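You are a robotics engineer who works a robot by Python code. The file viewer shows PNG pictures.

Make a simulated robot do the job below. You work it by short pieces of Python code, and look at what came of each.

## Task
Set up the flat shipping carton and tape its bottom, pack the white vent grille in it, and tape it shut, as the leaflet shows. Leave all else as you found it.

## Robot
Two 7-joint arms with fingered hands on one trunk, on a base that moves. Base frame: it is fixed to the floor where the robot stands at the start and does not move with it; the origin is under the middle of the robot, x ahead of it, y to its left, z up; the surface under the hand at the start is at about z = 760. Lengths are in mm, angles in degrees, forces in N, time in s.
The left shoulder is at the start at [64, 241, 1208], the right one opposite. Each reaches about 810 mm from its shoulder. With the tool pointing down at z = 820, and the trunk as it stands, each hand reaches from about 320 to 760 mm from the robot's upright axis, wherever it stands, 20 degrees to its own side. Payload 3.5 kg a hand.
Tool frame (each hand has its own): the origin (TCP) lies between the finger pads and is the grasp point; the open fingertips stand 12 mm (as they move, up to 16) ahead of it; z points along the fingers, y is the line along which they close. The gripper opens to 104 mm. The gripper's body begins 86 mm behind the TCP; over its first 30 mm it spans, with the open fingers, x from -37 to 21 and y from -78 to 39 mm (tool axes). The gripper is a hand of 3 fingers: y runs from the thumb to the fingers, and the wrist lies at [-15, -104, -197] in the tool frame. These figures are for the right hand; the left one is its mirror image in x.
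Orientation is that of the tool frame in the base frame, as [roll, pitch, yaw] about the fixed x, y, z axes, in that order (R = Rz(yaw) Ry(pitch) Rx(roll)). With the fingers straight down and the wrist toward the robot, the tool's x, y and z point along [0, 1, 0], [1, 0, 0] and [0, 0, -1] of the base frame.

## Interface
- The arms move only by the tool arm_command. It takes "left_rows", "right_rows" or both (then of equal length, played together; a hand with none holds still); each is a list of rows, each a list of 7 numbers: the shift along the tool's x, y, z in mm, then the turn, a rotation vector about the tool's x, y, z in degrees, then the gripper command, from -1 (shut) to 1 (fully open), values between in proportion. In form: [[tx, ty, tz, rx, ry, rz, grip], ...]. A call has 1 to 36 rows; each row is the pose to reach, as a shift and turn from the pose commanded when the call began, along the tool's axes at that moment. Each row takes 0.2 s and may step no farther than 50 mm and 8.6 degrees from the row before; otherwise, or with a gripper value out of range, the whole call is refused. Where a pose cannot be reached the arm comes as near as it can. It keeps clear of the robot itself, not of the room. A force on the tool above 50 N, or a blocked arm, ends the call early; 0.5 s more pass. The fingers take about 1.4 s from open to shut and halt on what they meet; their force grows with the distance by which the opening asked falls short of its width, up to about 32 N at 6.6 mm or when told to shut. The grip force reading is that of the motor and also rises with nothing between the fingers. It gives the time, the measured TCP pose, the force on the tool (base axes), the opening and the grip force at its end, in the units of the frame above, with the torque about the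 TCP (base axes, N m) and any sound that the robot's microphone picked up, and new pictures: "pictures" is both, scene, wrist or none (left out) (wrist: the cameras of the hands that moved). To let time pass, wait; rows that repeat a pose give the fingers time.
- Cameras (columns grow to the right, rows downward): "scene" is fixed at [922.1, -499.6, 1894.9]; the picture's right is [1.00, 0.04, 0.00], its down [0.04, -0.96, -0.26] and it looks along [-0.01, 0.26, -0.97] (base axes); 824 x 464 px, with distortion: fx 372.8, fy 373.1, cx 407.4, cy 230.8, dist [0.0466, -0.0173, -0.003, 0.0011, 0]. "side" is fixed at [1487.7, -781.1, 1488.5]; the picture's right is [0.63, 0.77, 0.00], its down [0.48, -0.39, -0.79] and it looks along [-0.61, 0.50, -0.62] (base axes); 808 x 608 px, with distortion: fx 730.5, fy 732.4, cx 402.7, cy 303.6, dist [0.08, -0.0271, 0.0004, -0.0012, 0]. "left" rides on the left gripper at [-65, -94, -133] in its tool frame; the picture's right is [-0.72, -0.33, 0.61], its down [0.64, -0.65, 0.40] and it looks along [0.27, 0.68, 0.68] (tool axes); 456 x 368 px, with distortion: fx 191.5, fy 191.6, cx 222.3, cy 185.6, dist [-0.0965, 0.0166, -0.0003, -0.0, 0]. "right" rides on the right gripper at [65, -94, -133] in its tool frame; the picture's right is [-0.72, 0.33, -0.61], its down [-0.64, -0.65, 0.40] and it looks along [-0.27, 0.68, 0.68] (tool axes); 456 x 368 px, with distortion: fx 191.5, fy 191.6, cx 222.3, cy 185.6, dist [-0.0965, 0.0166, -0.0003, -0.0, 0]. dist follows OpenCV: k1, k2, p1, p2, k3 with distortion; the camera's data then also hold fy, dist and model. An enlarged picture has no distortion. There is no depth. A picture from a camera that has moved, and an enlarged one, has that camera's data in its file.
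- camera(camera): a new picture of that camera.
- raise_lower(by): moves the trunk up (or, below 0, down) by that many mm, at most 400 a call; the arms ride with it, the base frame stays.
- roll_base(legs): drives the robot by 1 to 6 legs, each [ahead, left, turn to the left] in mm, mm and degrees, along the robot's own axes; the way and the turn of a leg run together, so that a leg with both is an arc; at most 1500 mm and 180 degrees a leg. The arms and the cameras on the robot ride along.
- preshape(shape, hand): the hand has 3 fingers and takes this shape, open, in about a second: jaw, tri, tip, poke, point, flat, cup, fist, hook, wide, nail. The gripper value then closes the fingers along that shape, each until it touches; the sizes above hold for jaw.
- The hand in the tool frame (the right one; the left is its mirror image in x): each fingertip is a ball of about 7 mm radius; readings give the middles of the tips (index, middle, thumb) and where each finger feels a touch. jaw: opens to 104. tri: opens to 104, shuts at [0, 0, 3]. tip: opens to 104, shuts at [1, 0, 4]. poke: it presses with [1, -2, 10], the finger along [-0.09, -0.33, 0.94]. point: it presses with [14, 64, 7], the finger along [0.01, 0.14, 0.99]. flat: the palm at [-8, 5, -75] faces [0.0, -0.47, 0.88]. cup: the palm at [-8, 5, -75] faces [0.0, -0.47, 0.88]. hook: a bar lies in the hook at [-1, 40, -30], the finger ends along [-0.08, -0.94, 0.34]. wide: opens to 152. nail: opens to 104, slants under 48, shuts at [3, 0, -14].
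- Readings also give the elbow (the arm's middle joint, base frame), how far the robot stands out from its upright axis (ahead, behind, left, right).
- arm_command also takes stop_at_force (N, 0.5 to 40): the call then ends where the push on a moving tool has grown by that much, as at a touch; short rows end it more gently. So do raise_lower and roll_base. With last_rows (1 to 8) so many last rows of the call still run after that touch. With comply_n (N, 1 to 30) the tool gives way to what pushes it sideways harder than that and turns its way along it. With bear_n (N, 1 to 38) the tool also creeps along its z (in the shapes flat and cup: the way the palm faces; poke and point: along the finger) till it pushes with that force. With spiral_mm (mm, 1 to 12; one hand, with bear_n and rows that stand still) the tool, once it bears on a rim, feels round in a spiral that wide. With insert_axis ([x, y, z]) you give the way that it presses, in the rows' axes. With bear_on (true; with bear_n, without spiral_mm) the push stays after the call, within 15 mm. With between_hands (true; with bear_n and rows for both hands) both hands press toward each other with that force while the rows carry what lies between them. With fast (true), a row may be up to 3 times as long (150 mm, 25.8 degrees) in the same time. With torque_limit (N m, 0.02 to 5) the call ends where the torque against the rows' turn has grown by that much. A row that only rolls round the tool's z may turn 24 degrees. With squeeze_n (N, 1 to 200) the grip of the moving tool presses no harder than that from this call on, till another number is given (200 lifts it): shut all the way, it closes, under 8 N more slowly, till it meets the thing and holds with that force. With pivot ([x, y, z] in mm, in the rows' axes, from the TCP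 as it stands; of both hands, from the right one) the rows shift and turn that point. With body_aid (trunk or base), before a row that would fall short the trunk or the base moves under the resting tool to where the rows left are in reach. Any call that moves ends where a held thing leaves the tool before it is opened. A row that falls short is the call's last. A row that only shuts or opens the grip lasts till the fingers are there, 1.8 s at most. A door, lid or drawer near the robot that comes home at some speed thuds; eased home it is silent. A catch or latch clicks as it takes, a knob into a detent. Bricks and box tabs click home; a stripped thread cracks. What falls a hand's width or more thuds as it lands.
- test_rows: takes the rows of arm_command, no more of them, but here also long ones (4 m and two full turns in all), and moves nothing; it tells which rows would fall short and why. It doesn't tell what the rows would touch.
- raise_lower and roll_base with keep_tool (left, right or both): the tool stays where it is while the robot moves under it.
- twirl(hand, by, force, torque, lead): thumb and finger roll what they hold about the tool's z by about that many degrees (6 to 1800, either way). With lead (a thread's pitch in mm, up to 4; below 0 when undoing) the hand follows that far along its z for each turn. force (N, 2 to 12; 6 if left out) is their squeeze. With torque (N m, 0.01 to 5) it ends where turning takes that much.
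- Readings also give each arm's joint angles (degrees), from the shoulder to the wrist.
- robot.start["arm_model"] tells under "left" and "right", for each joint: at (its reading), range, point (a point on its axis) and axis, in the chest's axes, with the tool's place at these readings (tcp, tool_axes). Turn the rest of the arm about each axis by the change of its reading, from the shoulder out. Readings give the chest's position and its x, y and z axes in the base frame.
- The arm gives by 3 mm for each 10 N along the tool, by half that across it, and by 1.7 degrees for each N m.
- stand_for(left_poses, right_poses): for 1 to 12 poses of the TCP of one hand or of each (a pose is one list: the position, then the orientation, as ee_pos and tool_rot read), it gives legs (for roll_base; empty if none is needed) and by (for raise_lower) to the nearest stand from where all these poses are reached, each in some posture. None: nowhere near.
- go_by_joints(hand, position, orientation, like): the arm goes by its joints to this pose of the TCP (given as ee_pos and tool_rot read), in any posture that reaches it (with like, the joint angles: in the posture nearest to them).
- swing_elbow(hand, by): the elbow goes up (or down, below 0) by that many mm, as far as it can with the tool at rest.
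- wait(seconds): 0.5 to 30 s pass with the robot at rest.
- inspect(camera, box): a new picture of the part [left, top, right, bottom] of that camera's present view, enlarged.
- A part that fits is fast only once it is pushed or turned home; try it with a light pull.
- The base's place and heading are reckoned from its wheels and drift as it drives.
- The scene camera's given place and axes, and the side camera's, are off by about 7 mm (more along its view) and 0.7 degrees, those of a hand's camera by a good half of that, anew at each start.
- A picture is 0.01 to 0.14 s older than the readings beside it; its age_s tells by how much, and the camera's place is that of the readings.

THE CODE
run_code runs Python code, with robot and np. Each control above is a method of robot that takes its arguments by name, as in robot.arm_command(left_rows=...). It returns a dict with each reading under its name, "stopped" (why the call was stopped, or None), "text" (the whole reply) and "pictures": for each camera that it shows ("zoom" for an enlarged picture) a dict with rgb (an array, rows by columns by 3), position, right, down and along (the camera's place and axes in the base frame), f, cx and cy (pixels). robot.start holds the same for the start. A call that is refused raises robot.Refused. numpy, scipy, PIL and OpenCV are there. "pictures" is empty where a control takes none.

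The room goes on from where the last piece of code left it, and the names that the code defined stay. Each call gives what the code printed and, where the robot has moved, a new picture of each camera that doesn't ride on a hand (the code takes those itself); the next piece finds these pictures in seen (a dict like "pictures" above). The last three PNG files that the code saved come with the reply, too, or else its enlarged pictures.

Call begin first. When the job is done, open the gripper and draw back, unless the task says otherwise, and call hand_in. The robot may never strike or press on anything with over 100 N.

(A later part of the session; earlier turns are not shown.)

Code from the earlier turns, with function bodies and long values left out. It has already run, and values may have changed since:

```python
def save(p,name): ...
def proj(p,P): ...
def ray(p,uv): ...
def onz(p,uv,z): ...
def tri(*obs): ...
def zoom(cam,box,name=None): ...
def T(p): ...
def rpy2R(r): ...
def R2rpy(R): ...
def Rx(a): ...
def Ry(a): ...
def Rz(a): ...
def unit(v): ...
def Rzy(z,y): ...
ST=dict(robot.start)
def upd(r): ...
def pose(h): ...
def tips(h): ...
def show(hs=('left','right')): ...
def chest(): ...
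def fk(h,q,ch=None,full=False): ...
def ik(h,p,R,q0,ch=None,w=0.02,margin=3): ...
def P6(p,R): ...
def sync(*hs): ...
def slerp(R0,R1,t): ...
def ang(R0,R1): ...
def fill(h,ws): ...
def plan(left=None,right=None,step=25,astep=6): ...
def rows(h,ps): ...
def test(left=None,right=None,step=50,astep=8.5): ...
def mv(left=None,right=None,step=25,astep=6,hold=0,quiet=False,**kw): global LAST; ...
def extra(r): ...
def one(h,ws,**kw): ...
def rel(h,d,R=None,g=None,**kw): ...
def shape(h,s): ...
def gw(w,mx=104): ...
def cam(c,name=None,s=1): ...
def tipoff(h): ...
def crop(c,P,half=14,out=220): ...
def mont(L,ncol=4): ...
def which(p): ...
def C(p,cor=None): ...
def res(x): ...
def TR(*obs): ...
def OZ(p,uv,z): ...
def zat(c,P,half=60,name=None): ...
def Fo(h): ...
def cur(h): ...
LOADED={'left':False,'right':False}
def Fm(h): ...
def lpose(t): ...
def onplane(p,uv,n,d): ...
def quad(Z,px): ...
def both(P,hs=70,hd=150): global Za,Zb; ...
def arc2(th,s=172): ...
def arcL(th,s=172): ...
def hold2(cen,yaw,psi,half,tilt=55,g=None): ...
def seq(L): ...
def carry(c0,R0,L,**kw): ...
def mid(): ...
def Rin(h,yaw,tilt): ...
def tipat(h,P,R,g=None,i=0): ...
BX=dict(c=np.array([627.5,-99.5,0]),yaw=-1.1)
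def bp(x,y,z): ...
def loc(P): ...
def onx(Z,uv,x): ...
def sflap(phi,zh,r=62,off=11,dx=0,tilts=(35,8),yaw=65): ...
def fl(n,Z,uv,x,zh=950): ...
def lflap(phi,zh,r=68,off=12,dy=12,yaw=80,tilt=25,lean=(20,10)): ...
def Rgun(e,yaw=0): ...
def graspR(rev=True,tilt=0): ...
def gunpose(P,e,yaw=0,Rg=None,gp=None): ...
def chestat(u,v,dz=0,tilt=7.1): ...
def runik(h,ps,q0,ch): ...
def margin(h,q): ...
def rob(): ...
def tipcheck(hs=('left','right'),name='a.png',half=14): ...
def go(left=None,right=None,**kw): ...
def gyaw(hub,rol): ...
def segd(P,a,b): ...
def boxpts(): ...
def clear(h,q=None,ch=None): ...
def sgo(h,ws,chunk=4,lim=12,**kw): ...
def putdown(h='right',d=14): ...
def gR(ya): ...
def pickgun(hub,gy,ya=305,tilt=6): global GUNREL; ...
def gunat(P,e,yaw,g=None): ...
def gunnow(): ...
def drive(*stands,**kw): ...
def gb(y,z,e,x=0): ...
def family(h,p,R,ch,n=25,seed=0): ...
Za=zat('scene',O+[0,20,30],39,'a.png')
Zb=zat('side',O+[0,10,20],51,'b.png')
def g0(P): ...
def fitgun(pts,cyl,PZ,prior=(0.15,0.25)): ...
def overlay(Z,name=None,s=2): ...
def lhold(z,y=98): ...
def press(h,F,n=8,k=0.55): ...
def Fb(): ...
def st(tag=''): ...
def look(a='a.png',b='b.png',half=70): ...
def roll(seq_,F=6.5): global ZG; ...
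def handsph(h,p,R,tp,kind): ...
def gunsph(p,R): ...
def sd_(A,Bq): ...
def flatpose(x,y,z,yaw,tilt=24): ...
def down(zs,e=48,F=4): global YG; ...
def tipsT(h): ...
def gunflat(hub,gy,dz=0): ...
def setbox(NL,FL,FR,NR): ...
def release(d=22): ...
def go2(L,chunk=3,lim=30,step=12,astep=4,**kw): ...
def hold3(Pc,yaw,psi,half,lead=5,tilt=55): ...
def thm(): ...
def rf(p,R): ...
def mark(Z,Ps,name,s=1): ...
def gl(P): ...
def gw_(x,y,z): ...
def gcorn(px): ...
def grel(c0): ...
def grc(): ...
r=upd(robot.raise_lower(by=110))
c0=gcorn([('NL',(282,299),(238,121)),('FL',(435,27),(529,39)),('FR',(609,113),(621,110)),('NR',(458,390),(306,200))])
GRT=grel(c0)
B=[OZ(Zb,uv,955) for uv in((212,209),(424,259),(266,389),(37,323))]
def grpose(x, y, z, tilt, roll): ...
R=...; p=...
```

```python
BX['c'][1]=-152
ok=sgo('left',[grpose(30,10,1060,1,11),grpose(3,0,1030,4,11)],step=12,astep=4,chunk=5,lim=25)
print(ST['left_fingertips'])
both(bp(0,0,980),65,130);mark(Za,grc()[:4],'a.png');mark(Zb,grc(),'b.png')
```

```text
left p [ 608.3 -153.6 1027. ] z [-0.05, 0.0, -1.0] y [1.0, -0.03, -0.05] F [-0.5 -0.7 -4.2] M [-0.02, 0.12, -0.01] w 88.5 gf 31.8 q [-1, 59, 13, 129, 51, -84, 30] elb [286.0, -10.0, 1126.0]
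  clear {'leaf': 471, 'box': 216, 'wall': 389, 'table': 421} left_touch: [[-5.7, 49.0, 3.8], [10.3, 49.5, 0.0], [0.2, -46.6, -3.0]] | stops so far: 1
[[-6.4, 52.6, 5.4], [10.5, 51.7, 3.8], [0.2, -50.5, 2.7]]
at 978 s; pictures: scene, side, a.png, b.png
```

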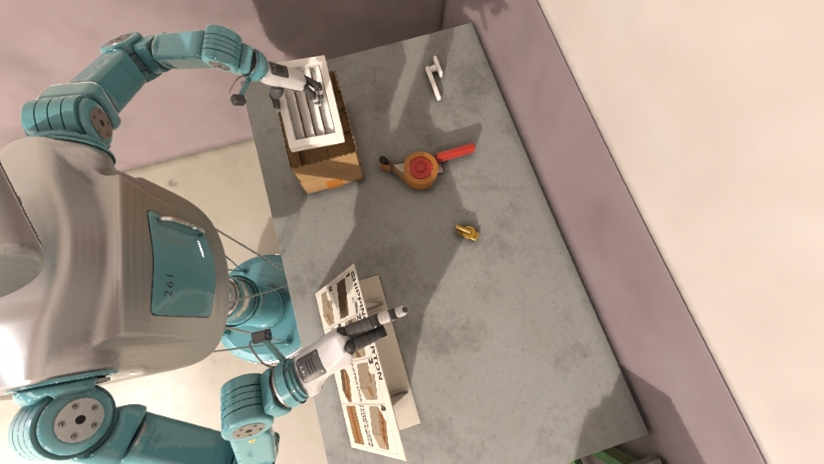

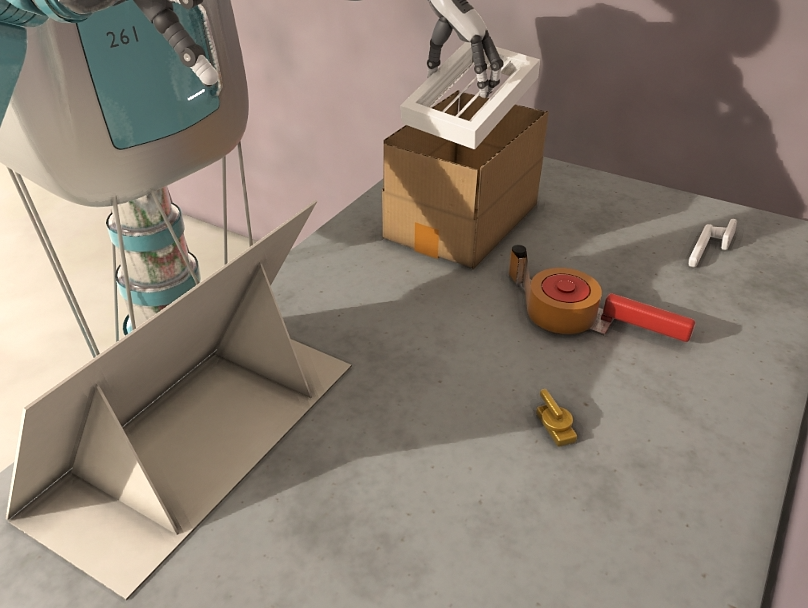

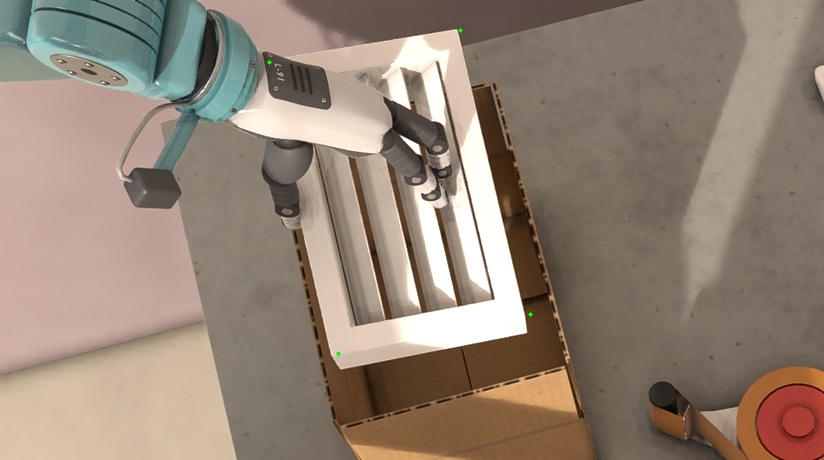

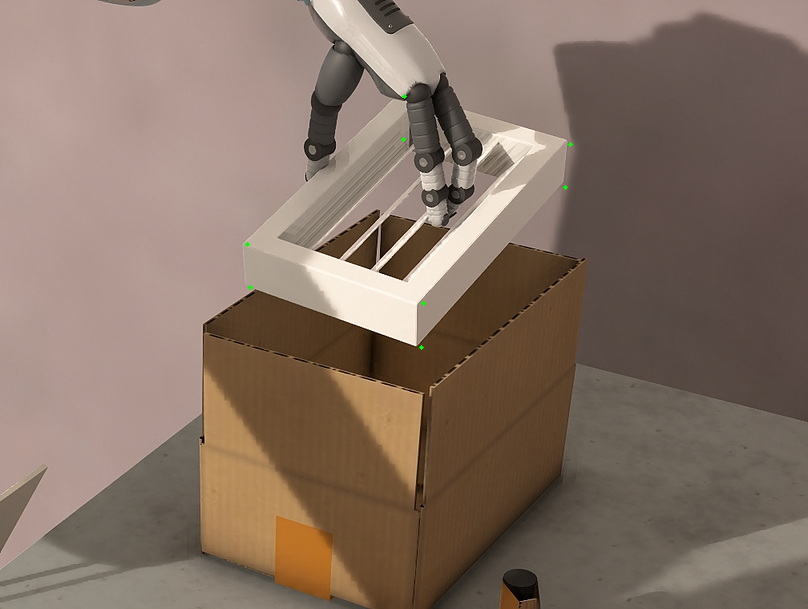

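```python
go(left=[grpose(11,-3,1020,5,11),grpose(11,-3,930,6,11),grpose(12,-3,865,8,10)],step=6,astep=2,stop_at_force=3.5,hold=1)
print(clear('left'),ST['left_fingertips'],[loc(x) for x in grc()[4:]])
both(bp(0,0,900),65,130);mark(Za,grc()[:4],'a.png')
```

```text
left_touch: [[-5.1, 49.4, 5.2], [10.1, 49.2, 1.0], [-0.9, -47.2, -4.0]] | stops so far: 1
left p [ 617.7 -155.9  863.8] z [-0.12, -0.01, -0.99] y [0.99, -0.03, -0.12] F [ 1.2 -0.6 -4.3] M [-0.07, 0.11, 0.03] w 90.1 gf 31.8 q [-2, 48, -4, 110, 36, -66, 23] elb [273.0, -47.0, 1073.0]
{'leaf': 425, 'box': 66, 'wall': 427, 'table': 264} [[-6.3, 51.1, 4.6], [11.4, 50.8, 5.3], [-1.4, -50.6, 4.2]] [array([ -63.4, -104.4,  819.9]), array([-57.6, 112.1, 858.6]), array([ 80.3, 111.8, 839.7]), array([  74.5, -104.7,  801. ])]
at 990 s; pictures: scene, side, b.png, a.png
```

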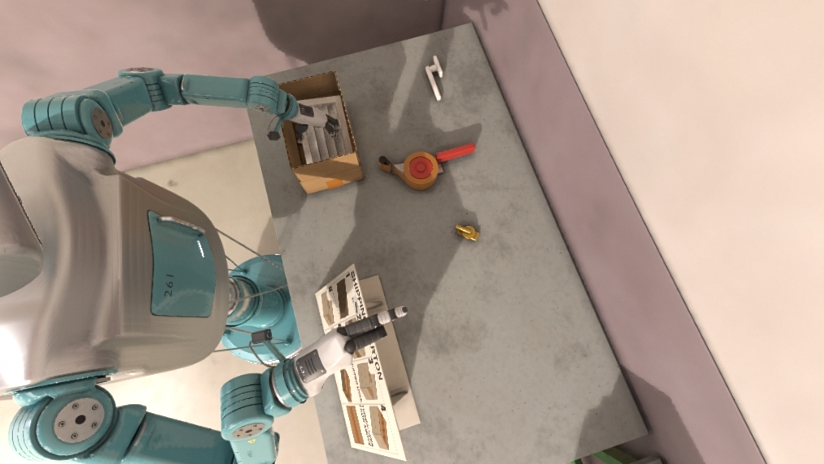

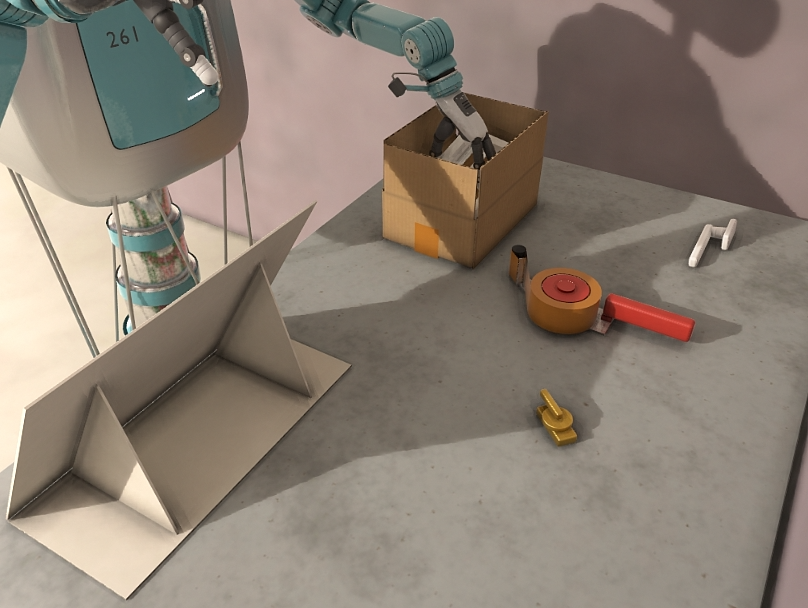

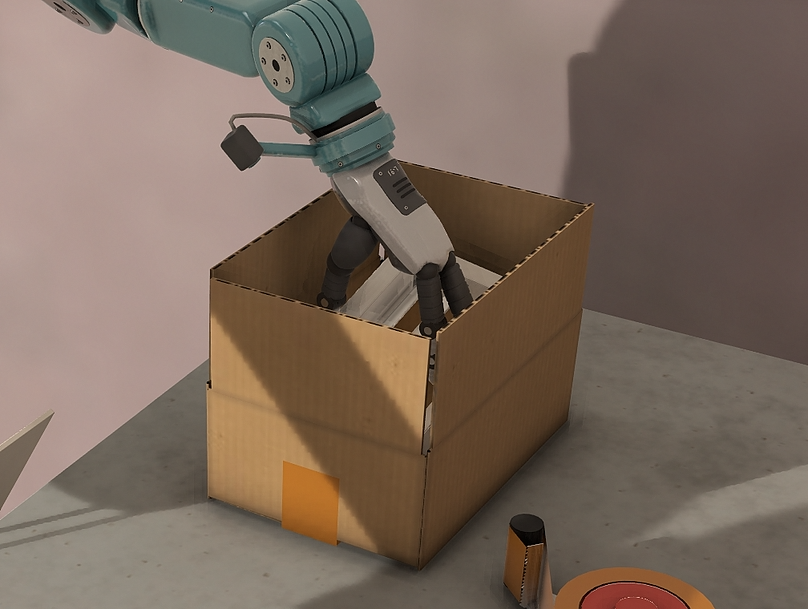

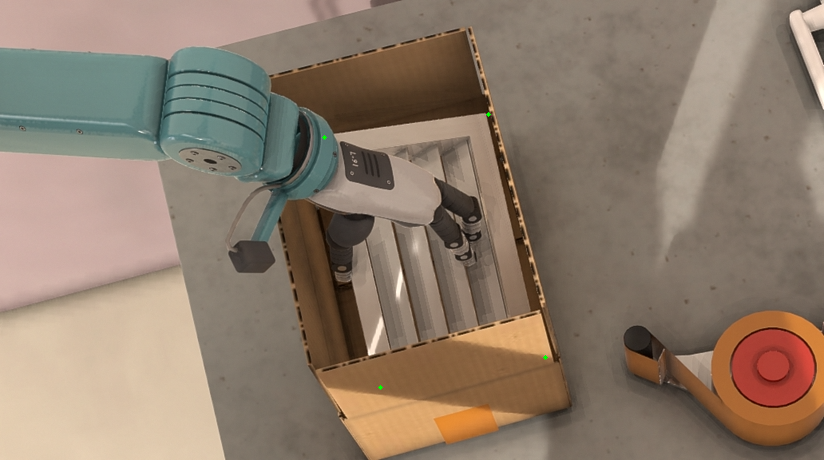

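```python
p,R=cur('left')[:2]
go(left=[(p+[0,0,-40],R)],step=3,stop_at_force=4.5,hold=2)
print(clear('left'),ST['left_fingertips'],[loc(x) for x in grc()[4:]])
p,R=pose('left');print('cam',loc(p+R@[-65,-94,-133]))
both(bp(0,0,900),65,130)
```

```text
left_touch: [[-5.8, 48.8, 2.7], [10.5, 49.0, -0.7], [0.0, -46.0, -3.8]] | stops so far: 1
left p [ 618.1 -156.2  825.8] z [-0.11, -0.01, -0.99] y [0.99, -0.03, -0.11] F [-0.6  0.2 -2.5] M [-0.14, -0.07, 0.03] w 89.2 gf 32.8 q [-3, 45, -7, 105, 34, -60, 21] elb [269.0, -61.0, 1063.0]
{'leaf': 422, 'box': 27, 'wall': 439, 'table': 224} [[-6.4, 52.5, 4.2], [11.0, 51.3, 3.8], [0.3, -49.8, 2.7]] [array([ -62.8, -104.9,  782.3]), array([-57.2, 111.8, 819.8]), array([ 80.8, 111.4, 801.4]), array([  75.2, -105.3,  763.8])]
cam [-92.6 -66.9 969.7]
at 998 s; pictures: scene, side, a.png, b.png
```

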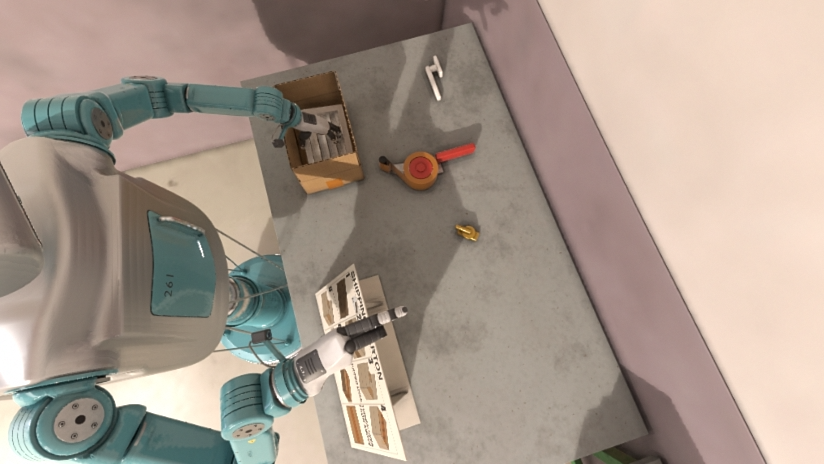

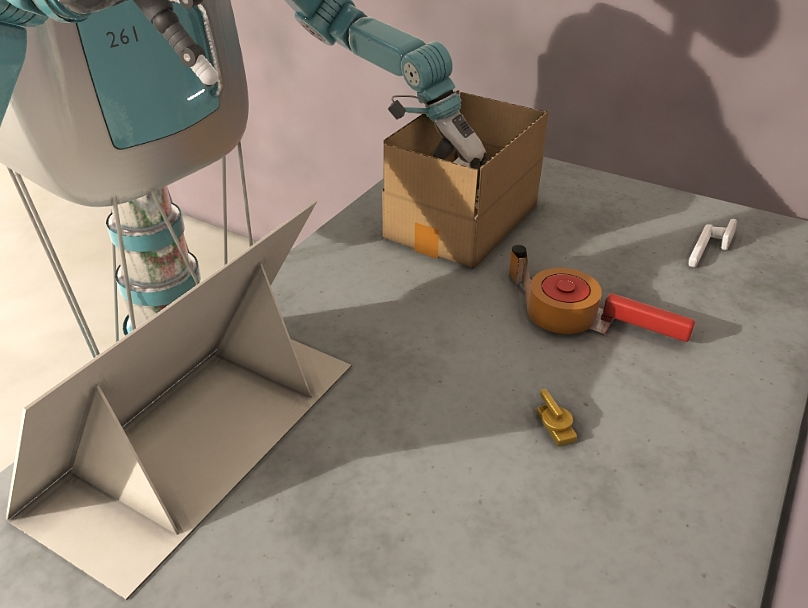

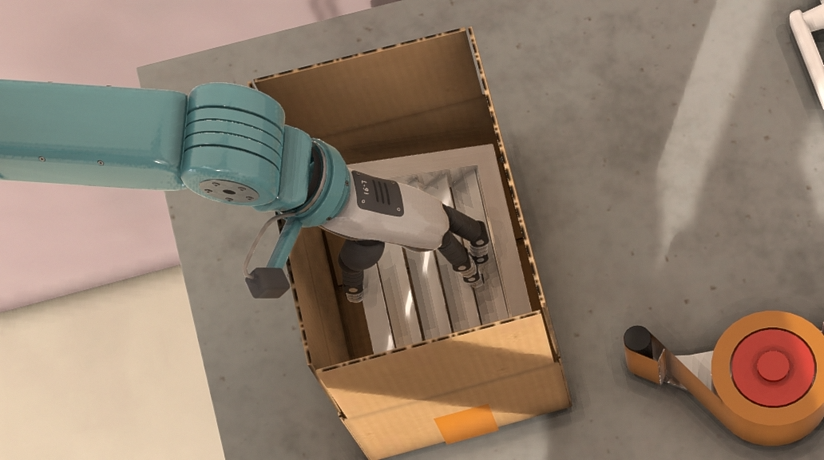

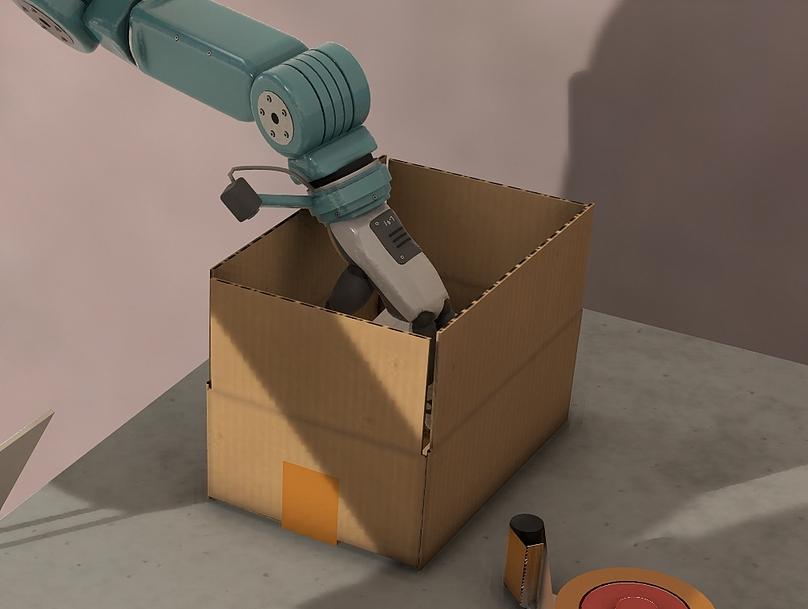

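```python
A_=grpose(12,0,815,8.5,1);p,R,_=A_;print(p,'cam',loc(p+R@[-65,-94,-133]))
go(left=[A_],step=2,astep=1.2,stop_at_force=6,hold=2)
print(clear('left'),ST['left_fingertips'],[loc(x) for x in grc()[4:]])
both(bp(0,0,900),65,130)
```

```text
[ 616.5 -154.   814.6] cam [-90.7 -43.7 967.7]
   left_touch: [[-5.7, 49.5, 3.9], [11.7, 49.3, 0.6], [-0.6, -44.2, -1.4]] | stops so far: 1
left p [ 616.5 -154.   815.2] z [-0.13, -0.17, -0.98] y [0.99, -0.03, -0.13] F [ 1.2  0.  -2.1] M [-0.13, 0.02, 0.0] w 89.1 gf 31.8 q [-3, 46, -4, 98, 46, -54, 16] elb [267.0, -61.0, 1065.0]
{'leaf': 451, 'box': 12, 'wall': 436, 'table': 209} [[-6.4, 52.5, 4.2], [11.0, 51.3, 3.8], [0.3, -49.8, 2.7]] [array([ -62.7, -109.2,  788.1]), array([-61.5, 110.8, 792.4]), array([ 76.2, 110.4, 772. ]), array([  75. , -109.6,  767.8])]
at 1005 s; pictures: scene, side, a.png, b.png
```

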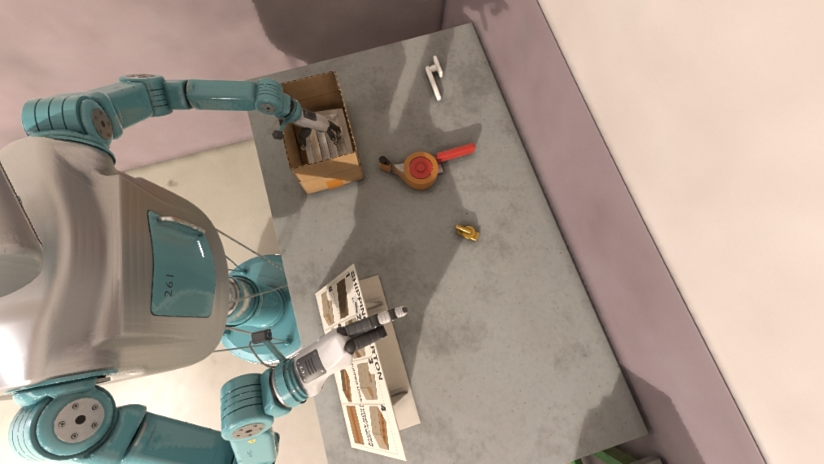

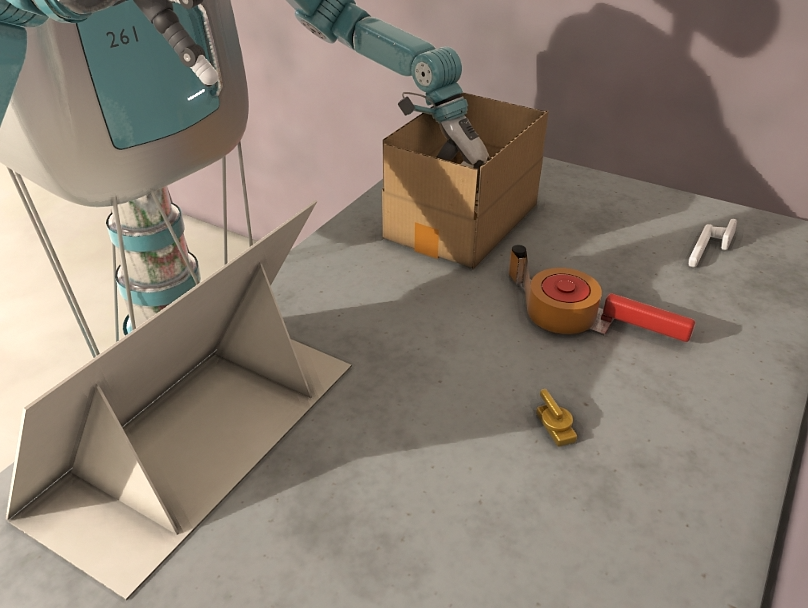

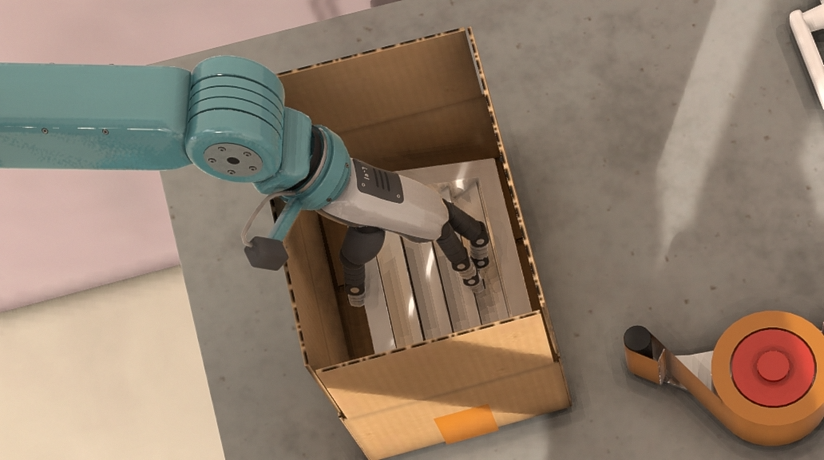

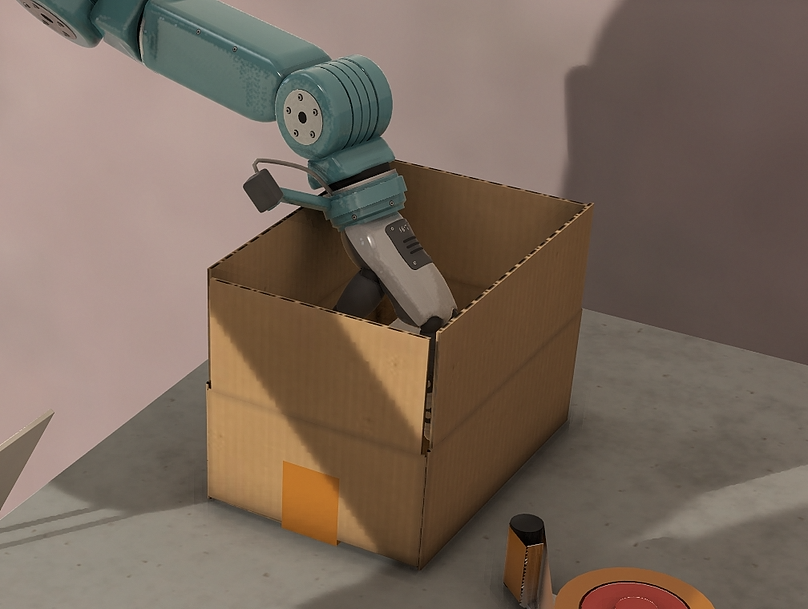

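```python
A_=grpose(13,0,811,6.5,1)
go(left=[A_],step=1.5,astep=0.8,stop_at_force=4,hold=2)
mv(left=(None,None,-1),hold=6,squeeze_n=2)
LOADED['left']=False;sync('left')
mv(left=(None,None,1),hold=5,squeeze_n=200)
print(ST['left_fingertips'])
both(bp(0,0,900),65,130)
```

```text
left_touch: [[-6.3, 48.4, 3.9], [11.4, 48.4, 0.8], [-0.3, -45.2, -2.2]] | stops so far: 1
left p [ 617.6 -154.   810.4] z [-0.1, -0.16, -0.98] y [0.99, -0.03, -0.1] F [ 0.2 -0.3 -0.8] M [-0.06, 0.22, -0.05] w 90.3 gf 32.3 q [-4, 45, -4, 98, 46, -52, 15] elb [265.0, -61.0, 1058.0]
   left_touch: [[-5.6, 49.2, 4.0], [10.6, 49.0, 0.9], [-0.2, -45.9, -1.8]] | stops so far: 1
left p [ 618.1 -154.1  810.1] z [-0.1, -0.17, -0.98] y [1.0, -0.03, -0.1] F [ 0.6 -0.4 -3.8] M [-0.01, 0.19, -0.03] w 91.0 gf 2.1 q [-4, 45, -4, 98, 46, -51, 15] elb [261.0, -58.0, 1061.0]
   stops so far: 1
left p [ 618.1 -154.1  810. ] z [-0.09, -0.17, -0.98] y [1.0, -0.03, -0.09] F [ 0.5 -0.8  0.2] M [0.02, 0.12, -0.03] w 95.4 gf 0.0 q [-5, 45, -4, 98, 46, -51, 15] elb [260.0, -58.0, 1060.0]
[[-6.0, 57.7, 2.8], [11.8, 58.7, 3.5], [0.5, -59.0, 1.4]]
at 1020 s; pictures: scene, side, a.png, b.png
```

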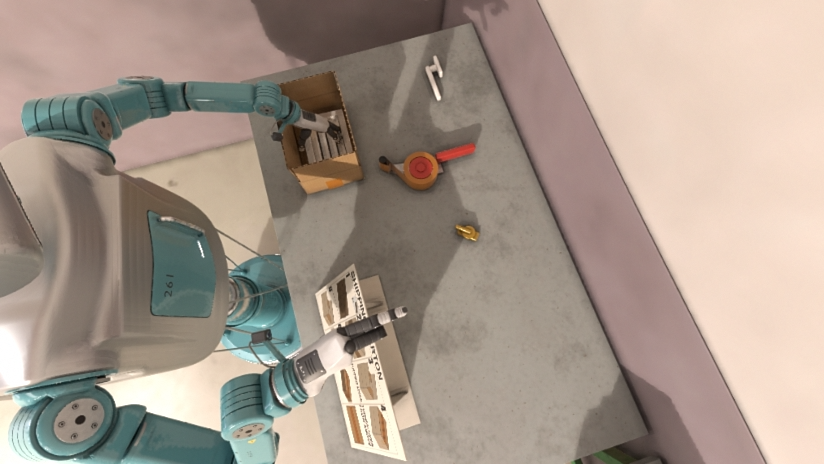

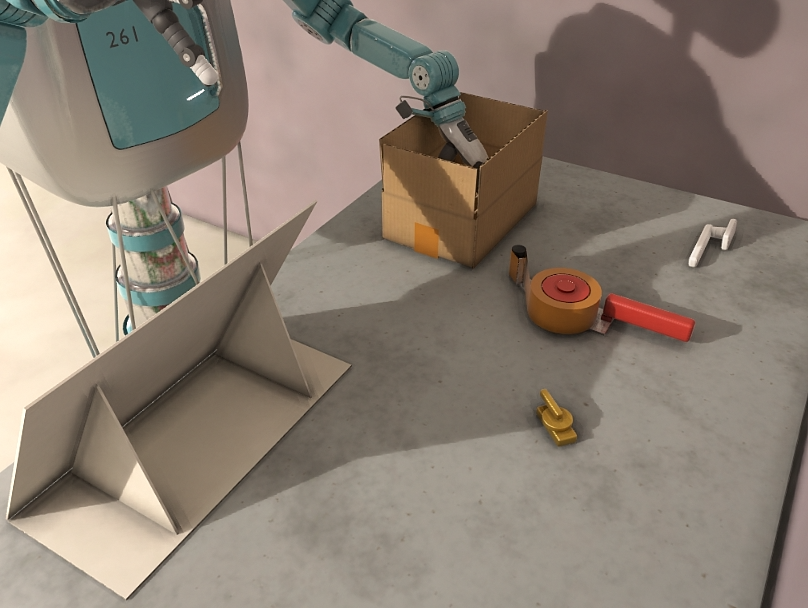

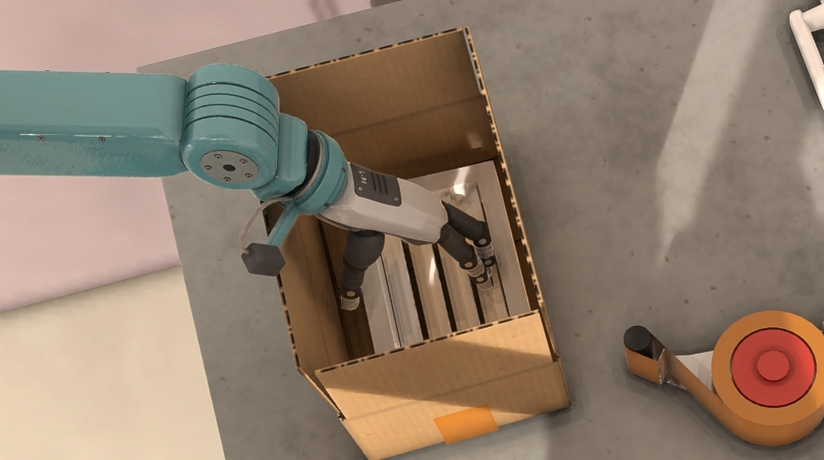

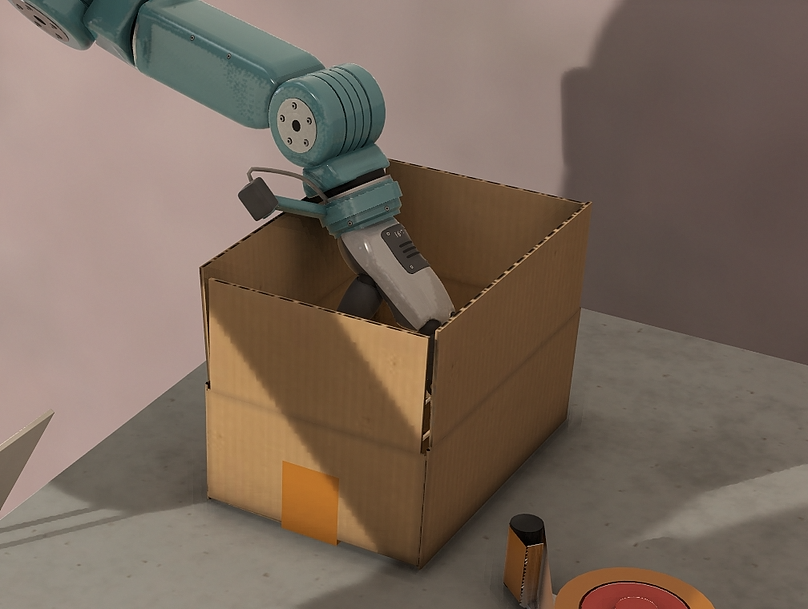

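```python
p,R=pose('left')
go(left=[(p+[2,0,22],R),(p+[14,0,60],R),(p+[14,0,205],R)],step=9,stop_at_force=4)
print(clear('left'))
both(bp(0,0,880),65,130)
```

```text
stops so far: 1
left p [ 631.8 -153.3 1014.7] z [-0.09, -0.17, -0.98] y [1.0, -0.03, -0.09] F [ 0.5 -0.4 -0.3] M [-0.0, -0.01, -0.01] w 95.4 gf 0.0 q [3, 61, 9, 118, 61, -76, 28] elb [298.0, -6.0, 1135.0]
{'leaf': 488, 'box': 200, 'wall': 386, 'table': 406}
at 1033 s; pictures: scene, side, a.png, b.png
```

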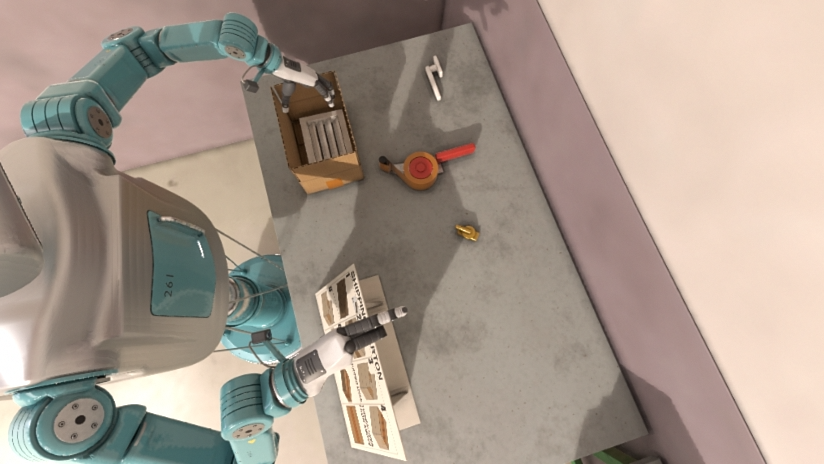

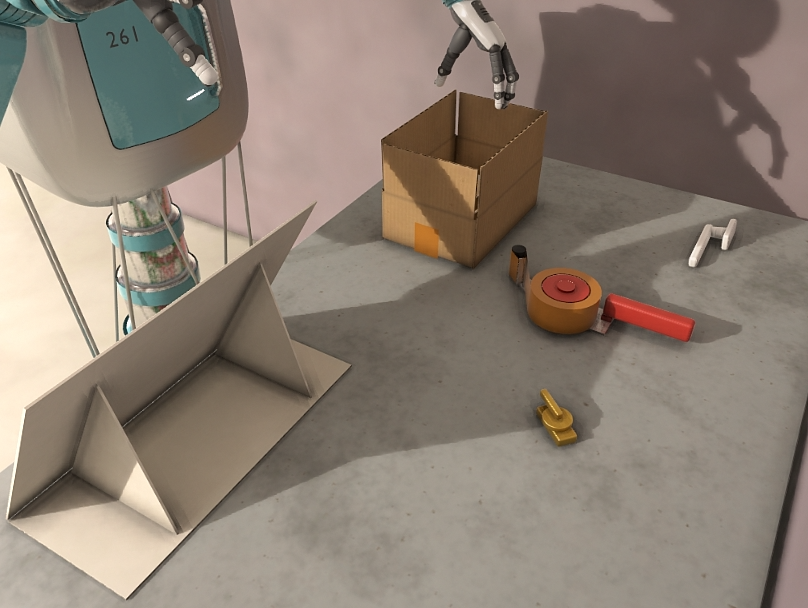

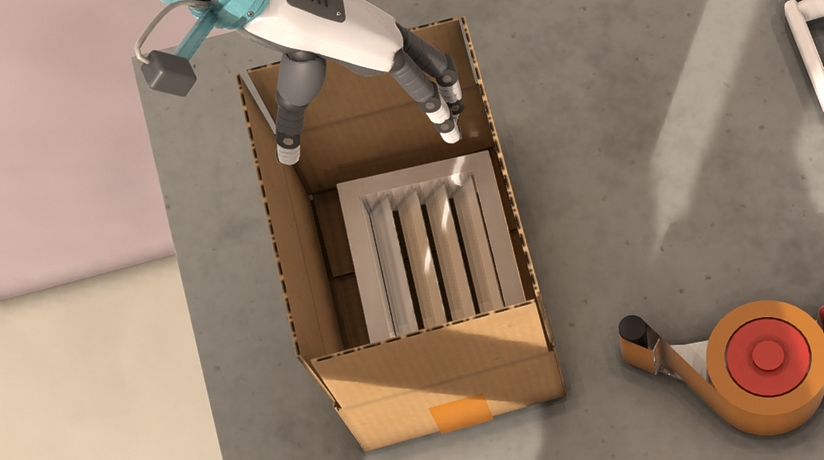

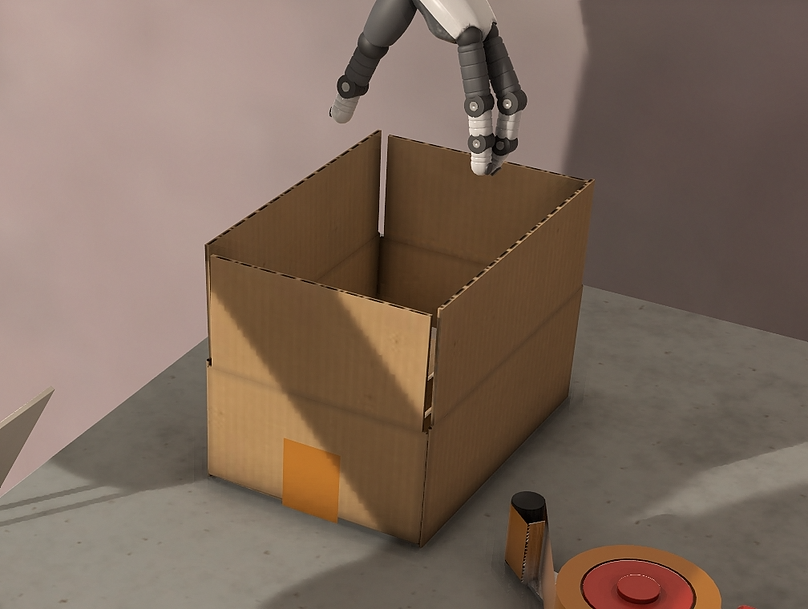

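```python
print(TR((Za,(337,405)),(Zb,(208,362))),TR((Za,(550,348)),(Zb,(429,430))))
B=[OZ(Zb,(381,236),860),OZ(Zb,(583,286),860),OZ(Zb,(429,430),860),OZ(Zb,(208,362),860)];print(B)
print(OZ(Zb,(208,476),760),OZ(Zb,(421,547),760),OZ(Zb,(569,398),760))
for n,a,b in [('nearflapL',(238,73),(379,130)),('nearflapR',(298,357),(206,244)),('farflapL',(465,17),(595,180)),('farflapR',(540,293),(439,309)),('rflapN',(314,361),(212,256)),('rflapF',(534,301),(432,315))]:print(n,TR((Za,a),(Zb,b)))
ok=sgo('left',[rf((520,170,1090),Rin('left',45,25),)+(-1,)],step=25,chunk=2,lim=40)
print(Rz(-rob()[1])@(T(ST['left_elbow'])-np.r_[rob()[0],0]))
```

```text
(array([ 536.7, -281.3,  862.5]), [0.6, 0.6]) (array([ 717.9, -279.5,  860.2]), [1.0, 1.0])
[array([542.8, -19.5, 860. ]), array([724.6, -15.6, 860. ]), array([ 718.4, -278.2,  860. ]), array([ 533.9, -278.1,  860. ])]
[ 533.8 -280.4  760. ] [ 719.5 -278.9  760. ] [727.4 -21.2 760. ]
nearflapL (array([538.1, -23.3, 953.3]), [0.2, 0.2])
nearflapR (array([ 533.6, -279.1,  955.5]), [0.7, 0.7])
farflapL (array([725.1, -22.4, 952.6]), [0.3, 0.3])
farflapR (array([ 720.3, -280.4,  956.1]), [0.3, 0.3])
rflapN (array([ 542.8, -283.9,  950.8]), [0.3, 0.3])
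rflapF (array([ 715.1, -282. ,  950.6]), [0.7, 0.7])
left p [ 716.4 -383.4 1091.6] z [0.28, -0.32, -0.91] y [0.59, -0.69, 0.42] F [-0.2 -0.3  0.2] M [0.01, -0.0, -0.02] w 0.1 gf 18.2 q [37, 41, -21, 113, 65, -61, -8] elb [409.0, -95.0, 1090.0]
  clear {'leaf': 363, 'box': 123, 'wall': 474, 'table': 269} stops so far: 1
[ 193.2  430.6 1089.7]
at 1043 s; pictures: scene, side
```

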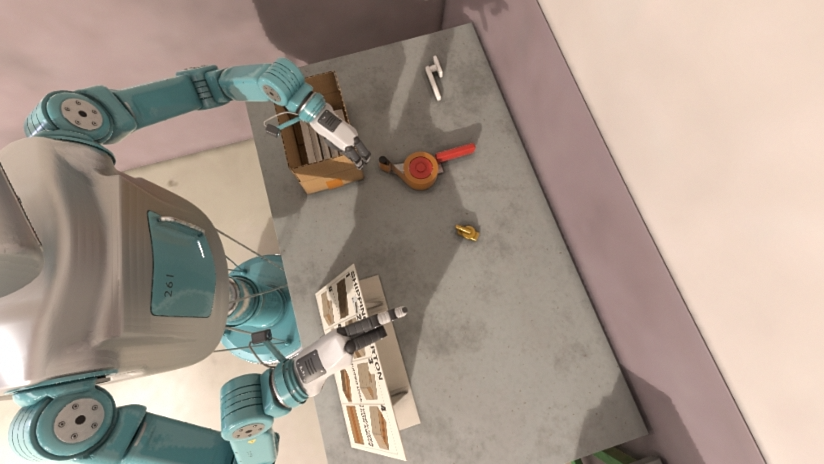

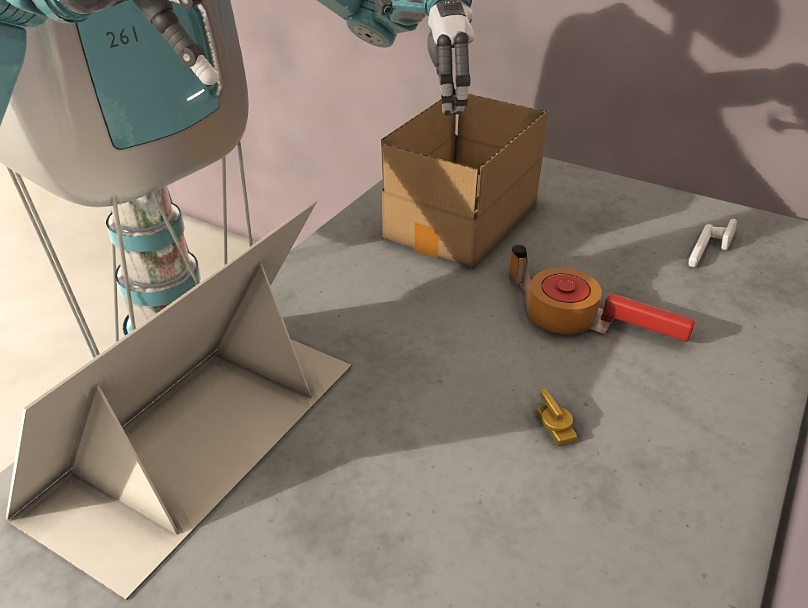

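```python
BX['c']=np.array([629.3,-150,0.]);BX['yaw']=-0.5;BX['top']=957;BX['ridge']=0
drive((145,-165,-1))
shape('right','jaw');mv(right=(None,None,-1),hold=7,quiet=True)
print(ST['left_fingertips'],ST['right_fingertips'],chest()[0])
tipcheck()
```

```text
stops so far: 1 (array([ 141.4, -165.2]), -0.8999999999999986)
left p [ 669.3   -7.9 1091.3] z [0.3, -0.3, -0.91] y [0.64, -0.65, 0.42] F [-0.5  1.   0.3] M [0.01, -0.0, 0.03] w 0.1 gf 31.8 q [36, 41, -21, 113, 65, -61, -8] elb [343.0, 260.0, 1089.0]
right p [ 661.2 -374.8 1289.6] z [0.84, 0.21, -0.5] y [0.48, 0.12, 0.87] F [-0.  -0.7 -0.5] M [-0.01, 0.04, 0.0] w 91.9 gf 0.1 q [36, 32, -9, 137, 20, -61, 26] elb [344.0, -568.0, 1074.0]
{'leaf': 710, 'box': 254, 'wall': 120, 'table': 417} {'leaf': 218, 'box': 299, 'wall': 790, 'table': 490}
[[-6.5, 4.0, 3.0], [12.4, 1.7, 1.7], [2.0, 1.8, -0.1]] [[6.3, 1.3, 3.8], [-9.7, -0.1, 2.2], [-1.2, -0.8, 1.4]] [ 169.6 -168.6 1277.8]
at 1055 s; pictures: scene, side, a.png
```

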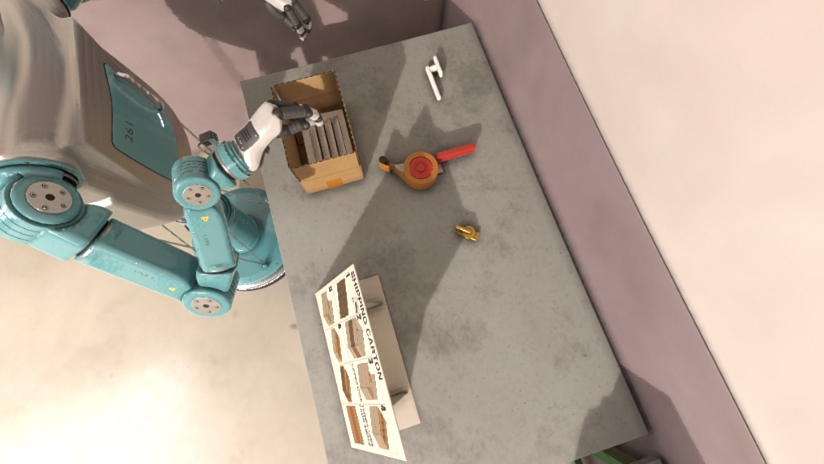

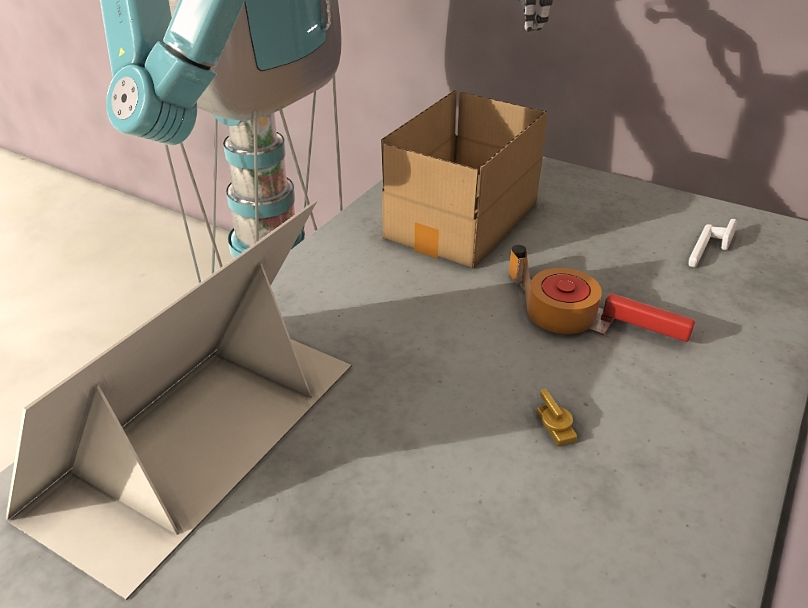

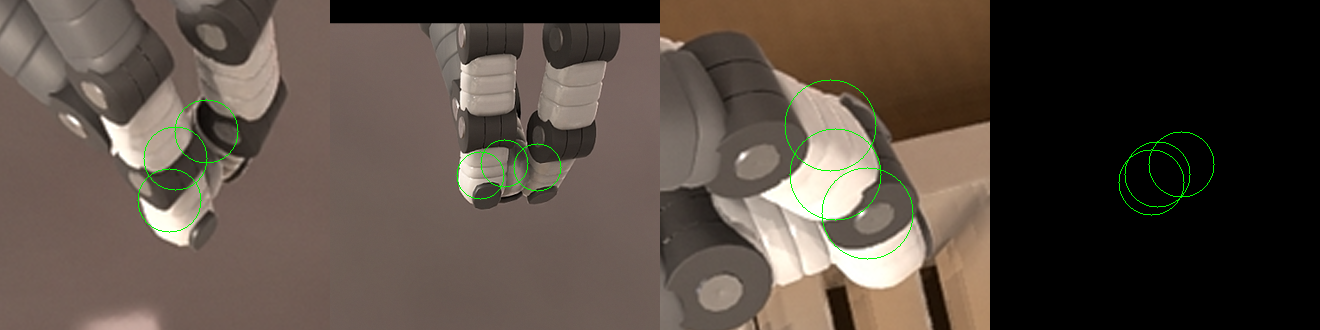

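```python
BX['c']=np.array([628.5,-147,0.]);ZS=860
def shift(d,dz=0,out=0,dx=0): return {h:(d[h][0]+Rz(BX['yaw'])@np.array([dx,s*out,dz]),d[h][1],None) for h,s in(('left',1),('right',-1))}
S0_=sflap(0,ZS,r=64,off=10.5)
H=shift(S0_,165,28)
ok=sgo('right',[H['right']],step=25,chunk=2,lim=40) and sgo('left',[H['left']],step=15,chunk=1,lim=50)
if ok:
    r=upd(robot.raise_lower(by=-120));sync();print(extra(r),clear('left'),clear('right'));show()
    L=[shift(S0_,0,8)]+[sflap(f,ZS,r=64,off=10.5) for f in range(0,131,10)]
    print(test(**seq(L)))
```

```text
right p [ 624.2 -323.7 1092.8] z [0.25, 0.52, -0.82] y [0.35, 0.74, 0.57] F [0.2 0.2 0.1] M [0.04, -0.01, 0.01] w 0.0 gf 32.3 q [36, 49, -27, 108, 102, -49, -42] elb [317.0, -633.0, 1115.0]
  clear {'leaf': 158, 'box': 281, 'wall': 789, 'table': 385} stops so far: 1
left p [ 629.1   30.4 1088.8] z [0.24, -0.52, -0.82] y [0.34, -0.75, 0.57] F [ 0.3  0.1 -0.3] M [-0.02, 0.01, -0.05] w 0.1 gf 31.8 q [27, 45, -9, 104, 102, -63, -48] elb [309.0, 281.0, 1088.0]
  clear {'leaf': 786, 'box': 280, 'wall': 100, 'table': 382} stops so far: 1
stops so far: 1 {'leaf': 741, 'box': 210, 'wall': 98, 'table': 264} {'leaf': 84, 'box': 210, 'wall': 789, 'table': 267}
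left p [627.1  29.4 970. ] z [0.24, -0.53, -0.82] y [0.34, -0.74, 0.58] F [ 0.3 -0.7 -0.2] M [-0.01, -0.01, -0.02] w 0.1 gf 32.1 q [24, 44, -2, 112, 101, -64, -45] elb [311.0, 277.0, 953.0]
right p [ 623.5 -324.1  972.4] z [0.24, 0.52, -0.82] y [0.36, 0.74, 0.57] F [ 1.1 -0.4  0.3] M [-0.04, -0.02, -0.04] w 0.0 gf 32.2 q [31, 47, -16, 115, 96, -54, -38] elb [319.0, -624.0, 968.0]
every row is in reach
left fingertips at the last pose, as now bent (base frame): [[612.0, 131.0, 827.0], [623.0, 145.0, 828.0], [616.0, 138.0, 830.0]]
right fingertips at the last pose, as now bent (base frame): [[659.0, 0.0, 826.0], [676.0, -3.0, 828.0], [666.0, -3.0, 829.0]]
at 1064 s; pictures: scene, side
```

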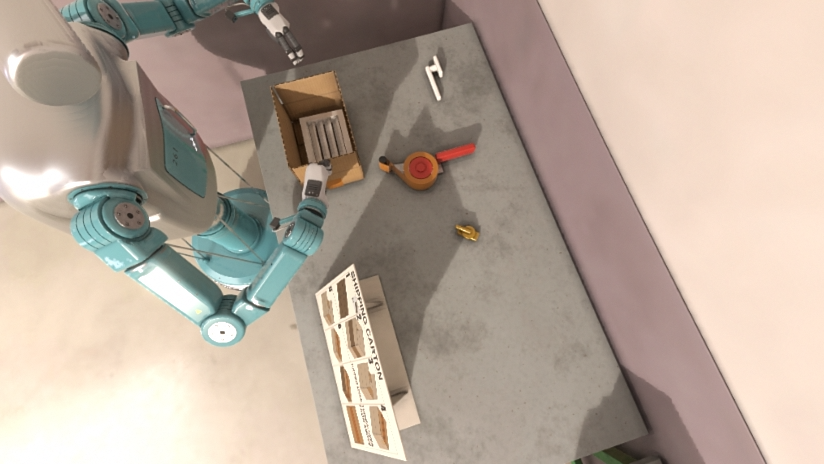

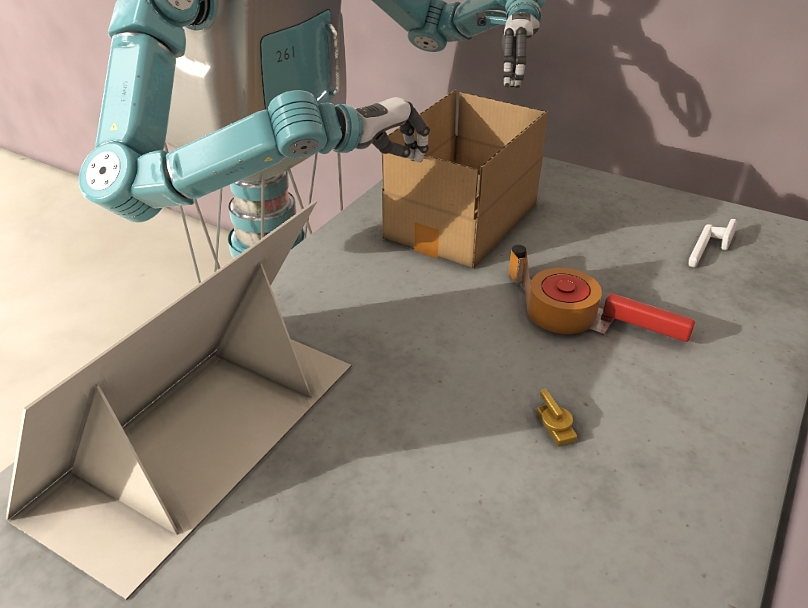

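```python
sync()
ok=go2([shift(S0_,0,8)],step=12,chunk=3,lim=30)
ok=ok and go2([sflap(f,ZS,r=64,off=10.5) for f in range(0,71,5)],step=7,astep=3,chunk=5,lim=20,stop_at_force=12)
both(bp(0,0,880),65,130)
```

```text
left p [626.3  10.6 923.5] z [0.24, -0.52, -0.82] y [0.34, -0.75, 0.57] F [-0.2  0.6 -0.7] M [0.01, -0.03, -0.04] w 0.1 gf 32.0 q [21, 40, -5, 110, 97, -61, -50] elb [305.0, 265.0, 938.0]
right p [ 625.8 -302.4  923.3] z [0.25, 0.52, -0.82] y [0.35, 0.74, 0.57] F [-0.7  0.  -0.9] M [0.0, 0.01, 0.01] w 0.0 gf 31.4 q [28, 42, -20, 113, 92, -50, -43] elb [311.0, -606.0, 946.0]
{'leaf': 741, 'box': 173, 'wall': 114, 'table': 219} {'leaf': 84, 'box': 171, 'wall': 789, 'table': 219} stops so far: 1
left p [624.9 -68.2 896.4] z [0.12, -0.27, -0.95] y [0.4, -0.87, 0.3] F [-0.3  1.2  2.7] M [-0.03, 0.0, 0.0] w 0.1 gf 32.1 q [36, 35, -26, 114, 70, -67, -24] elb [364.0, 231.0, 942.0]
right p [ 626.  -222.6  897.1] z [0.14, 0.28, -0.95] y [0.41, 0.86, 0.32] F [-0.1 -2.4  3.3] M [-0.02, 0.03, 0.03] w 0.0 gf 31.8 q [43, 32, -38, 113, 64, -62, -16] elb [384.0, -555.0, 950.0]
{'leaf': 636, 'box': 89, 'wall': 145, 'table': 121} {'leaf': 128, 'box': 87, 'wall': 766, 'table': 128} stops so far: 1
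at 1072 s; pictures: scene, side, a.png, b.png
```

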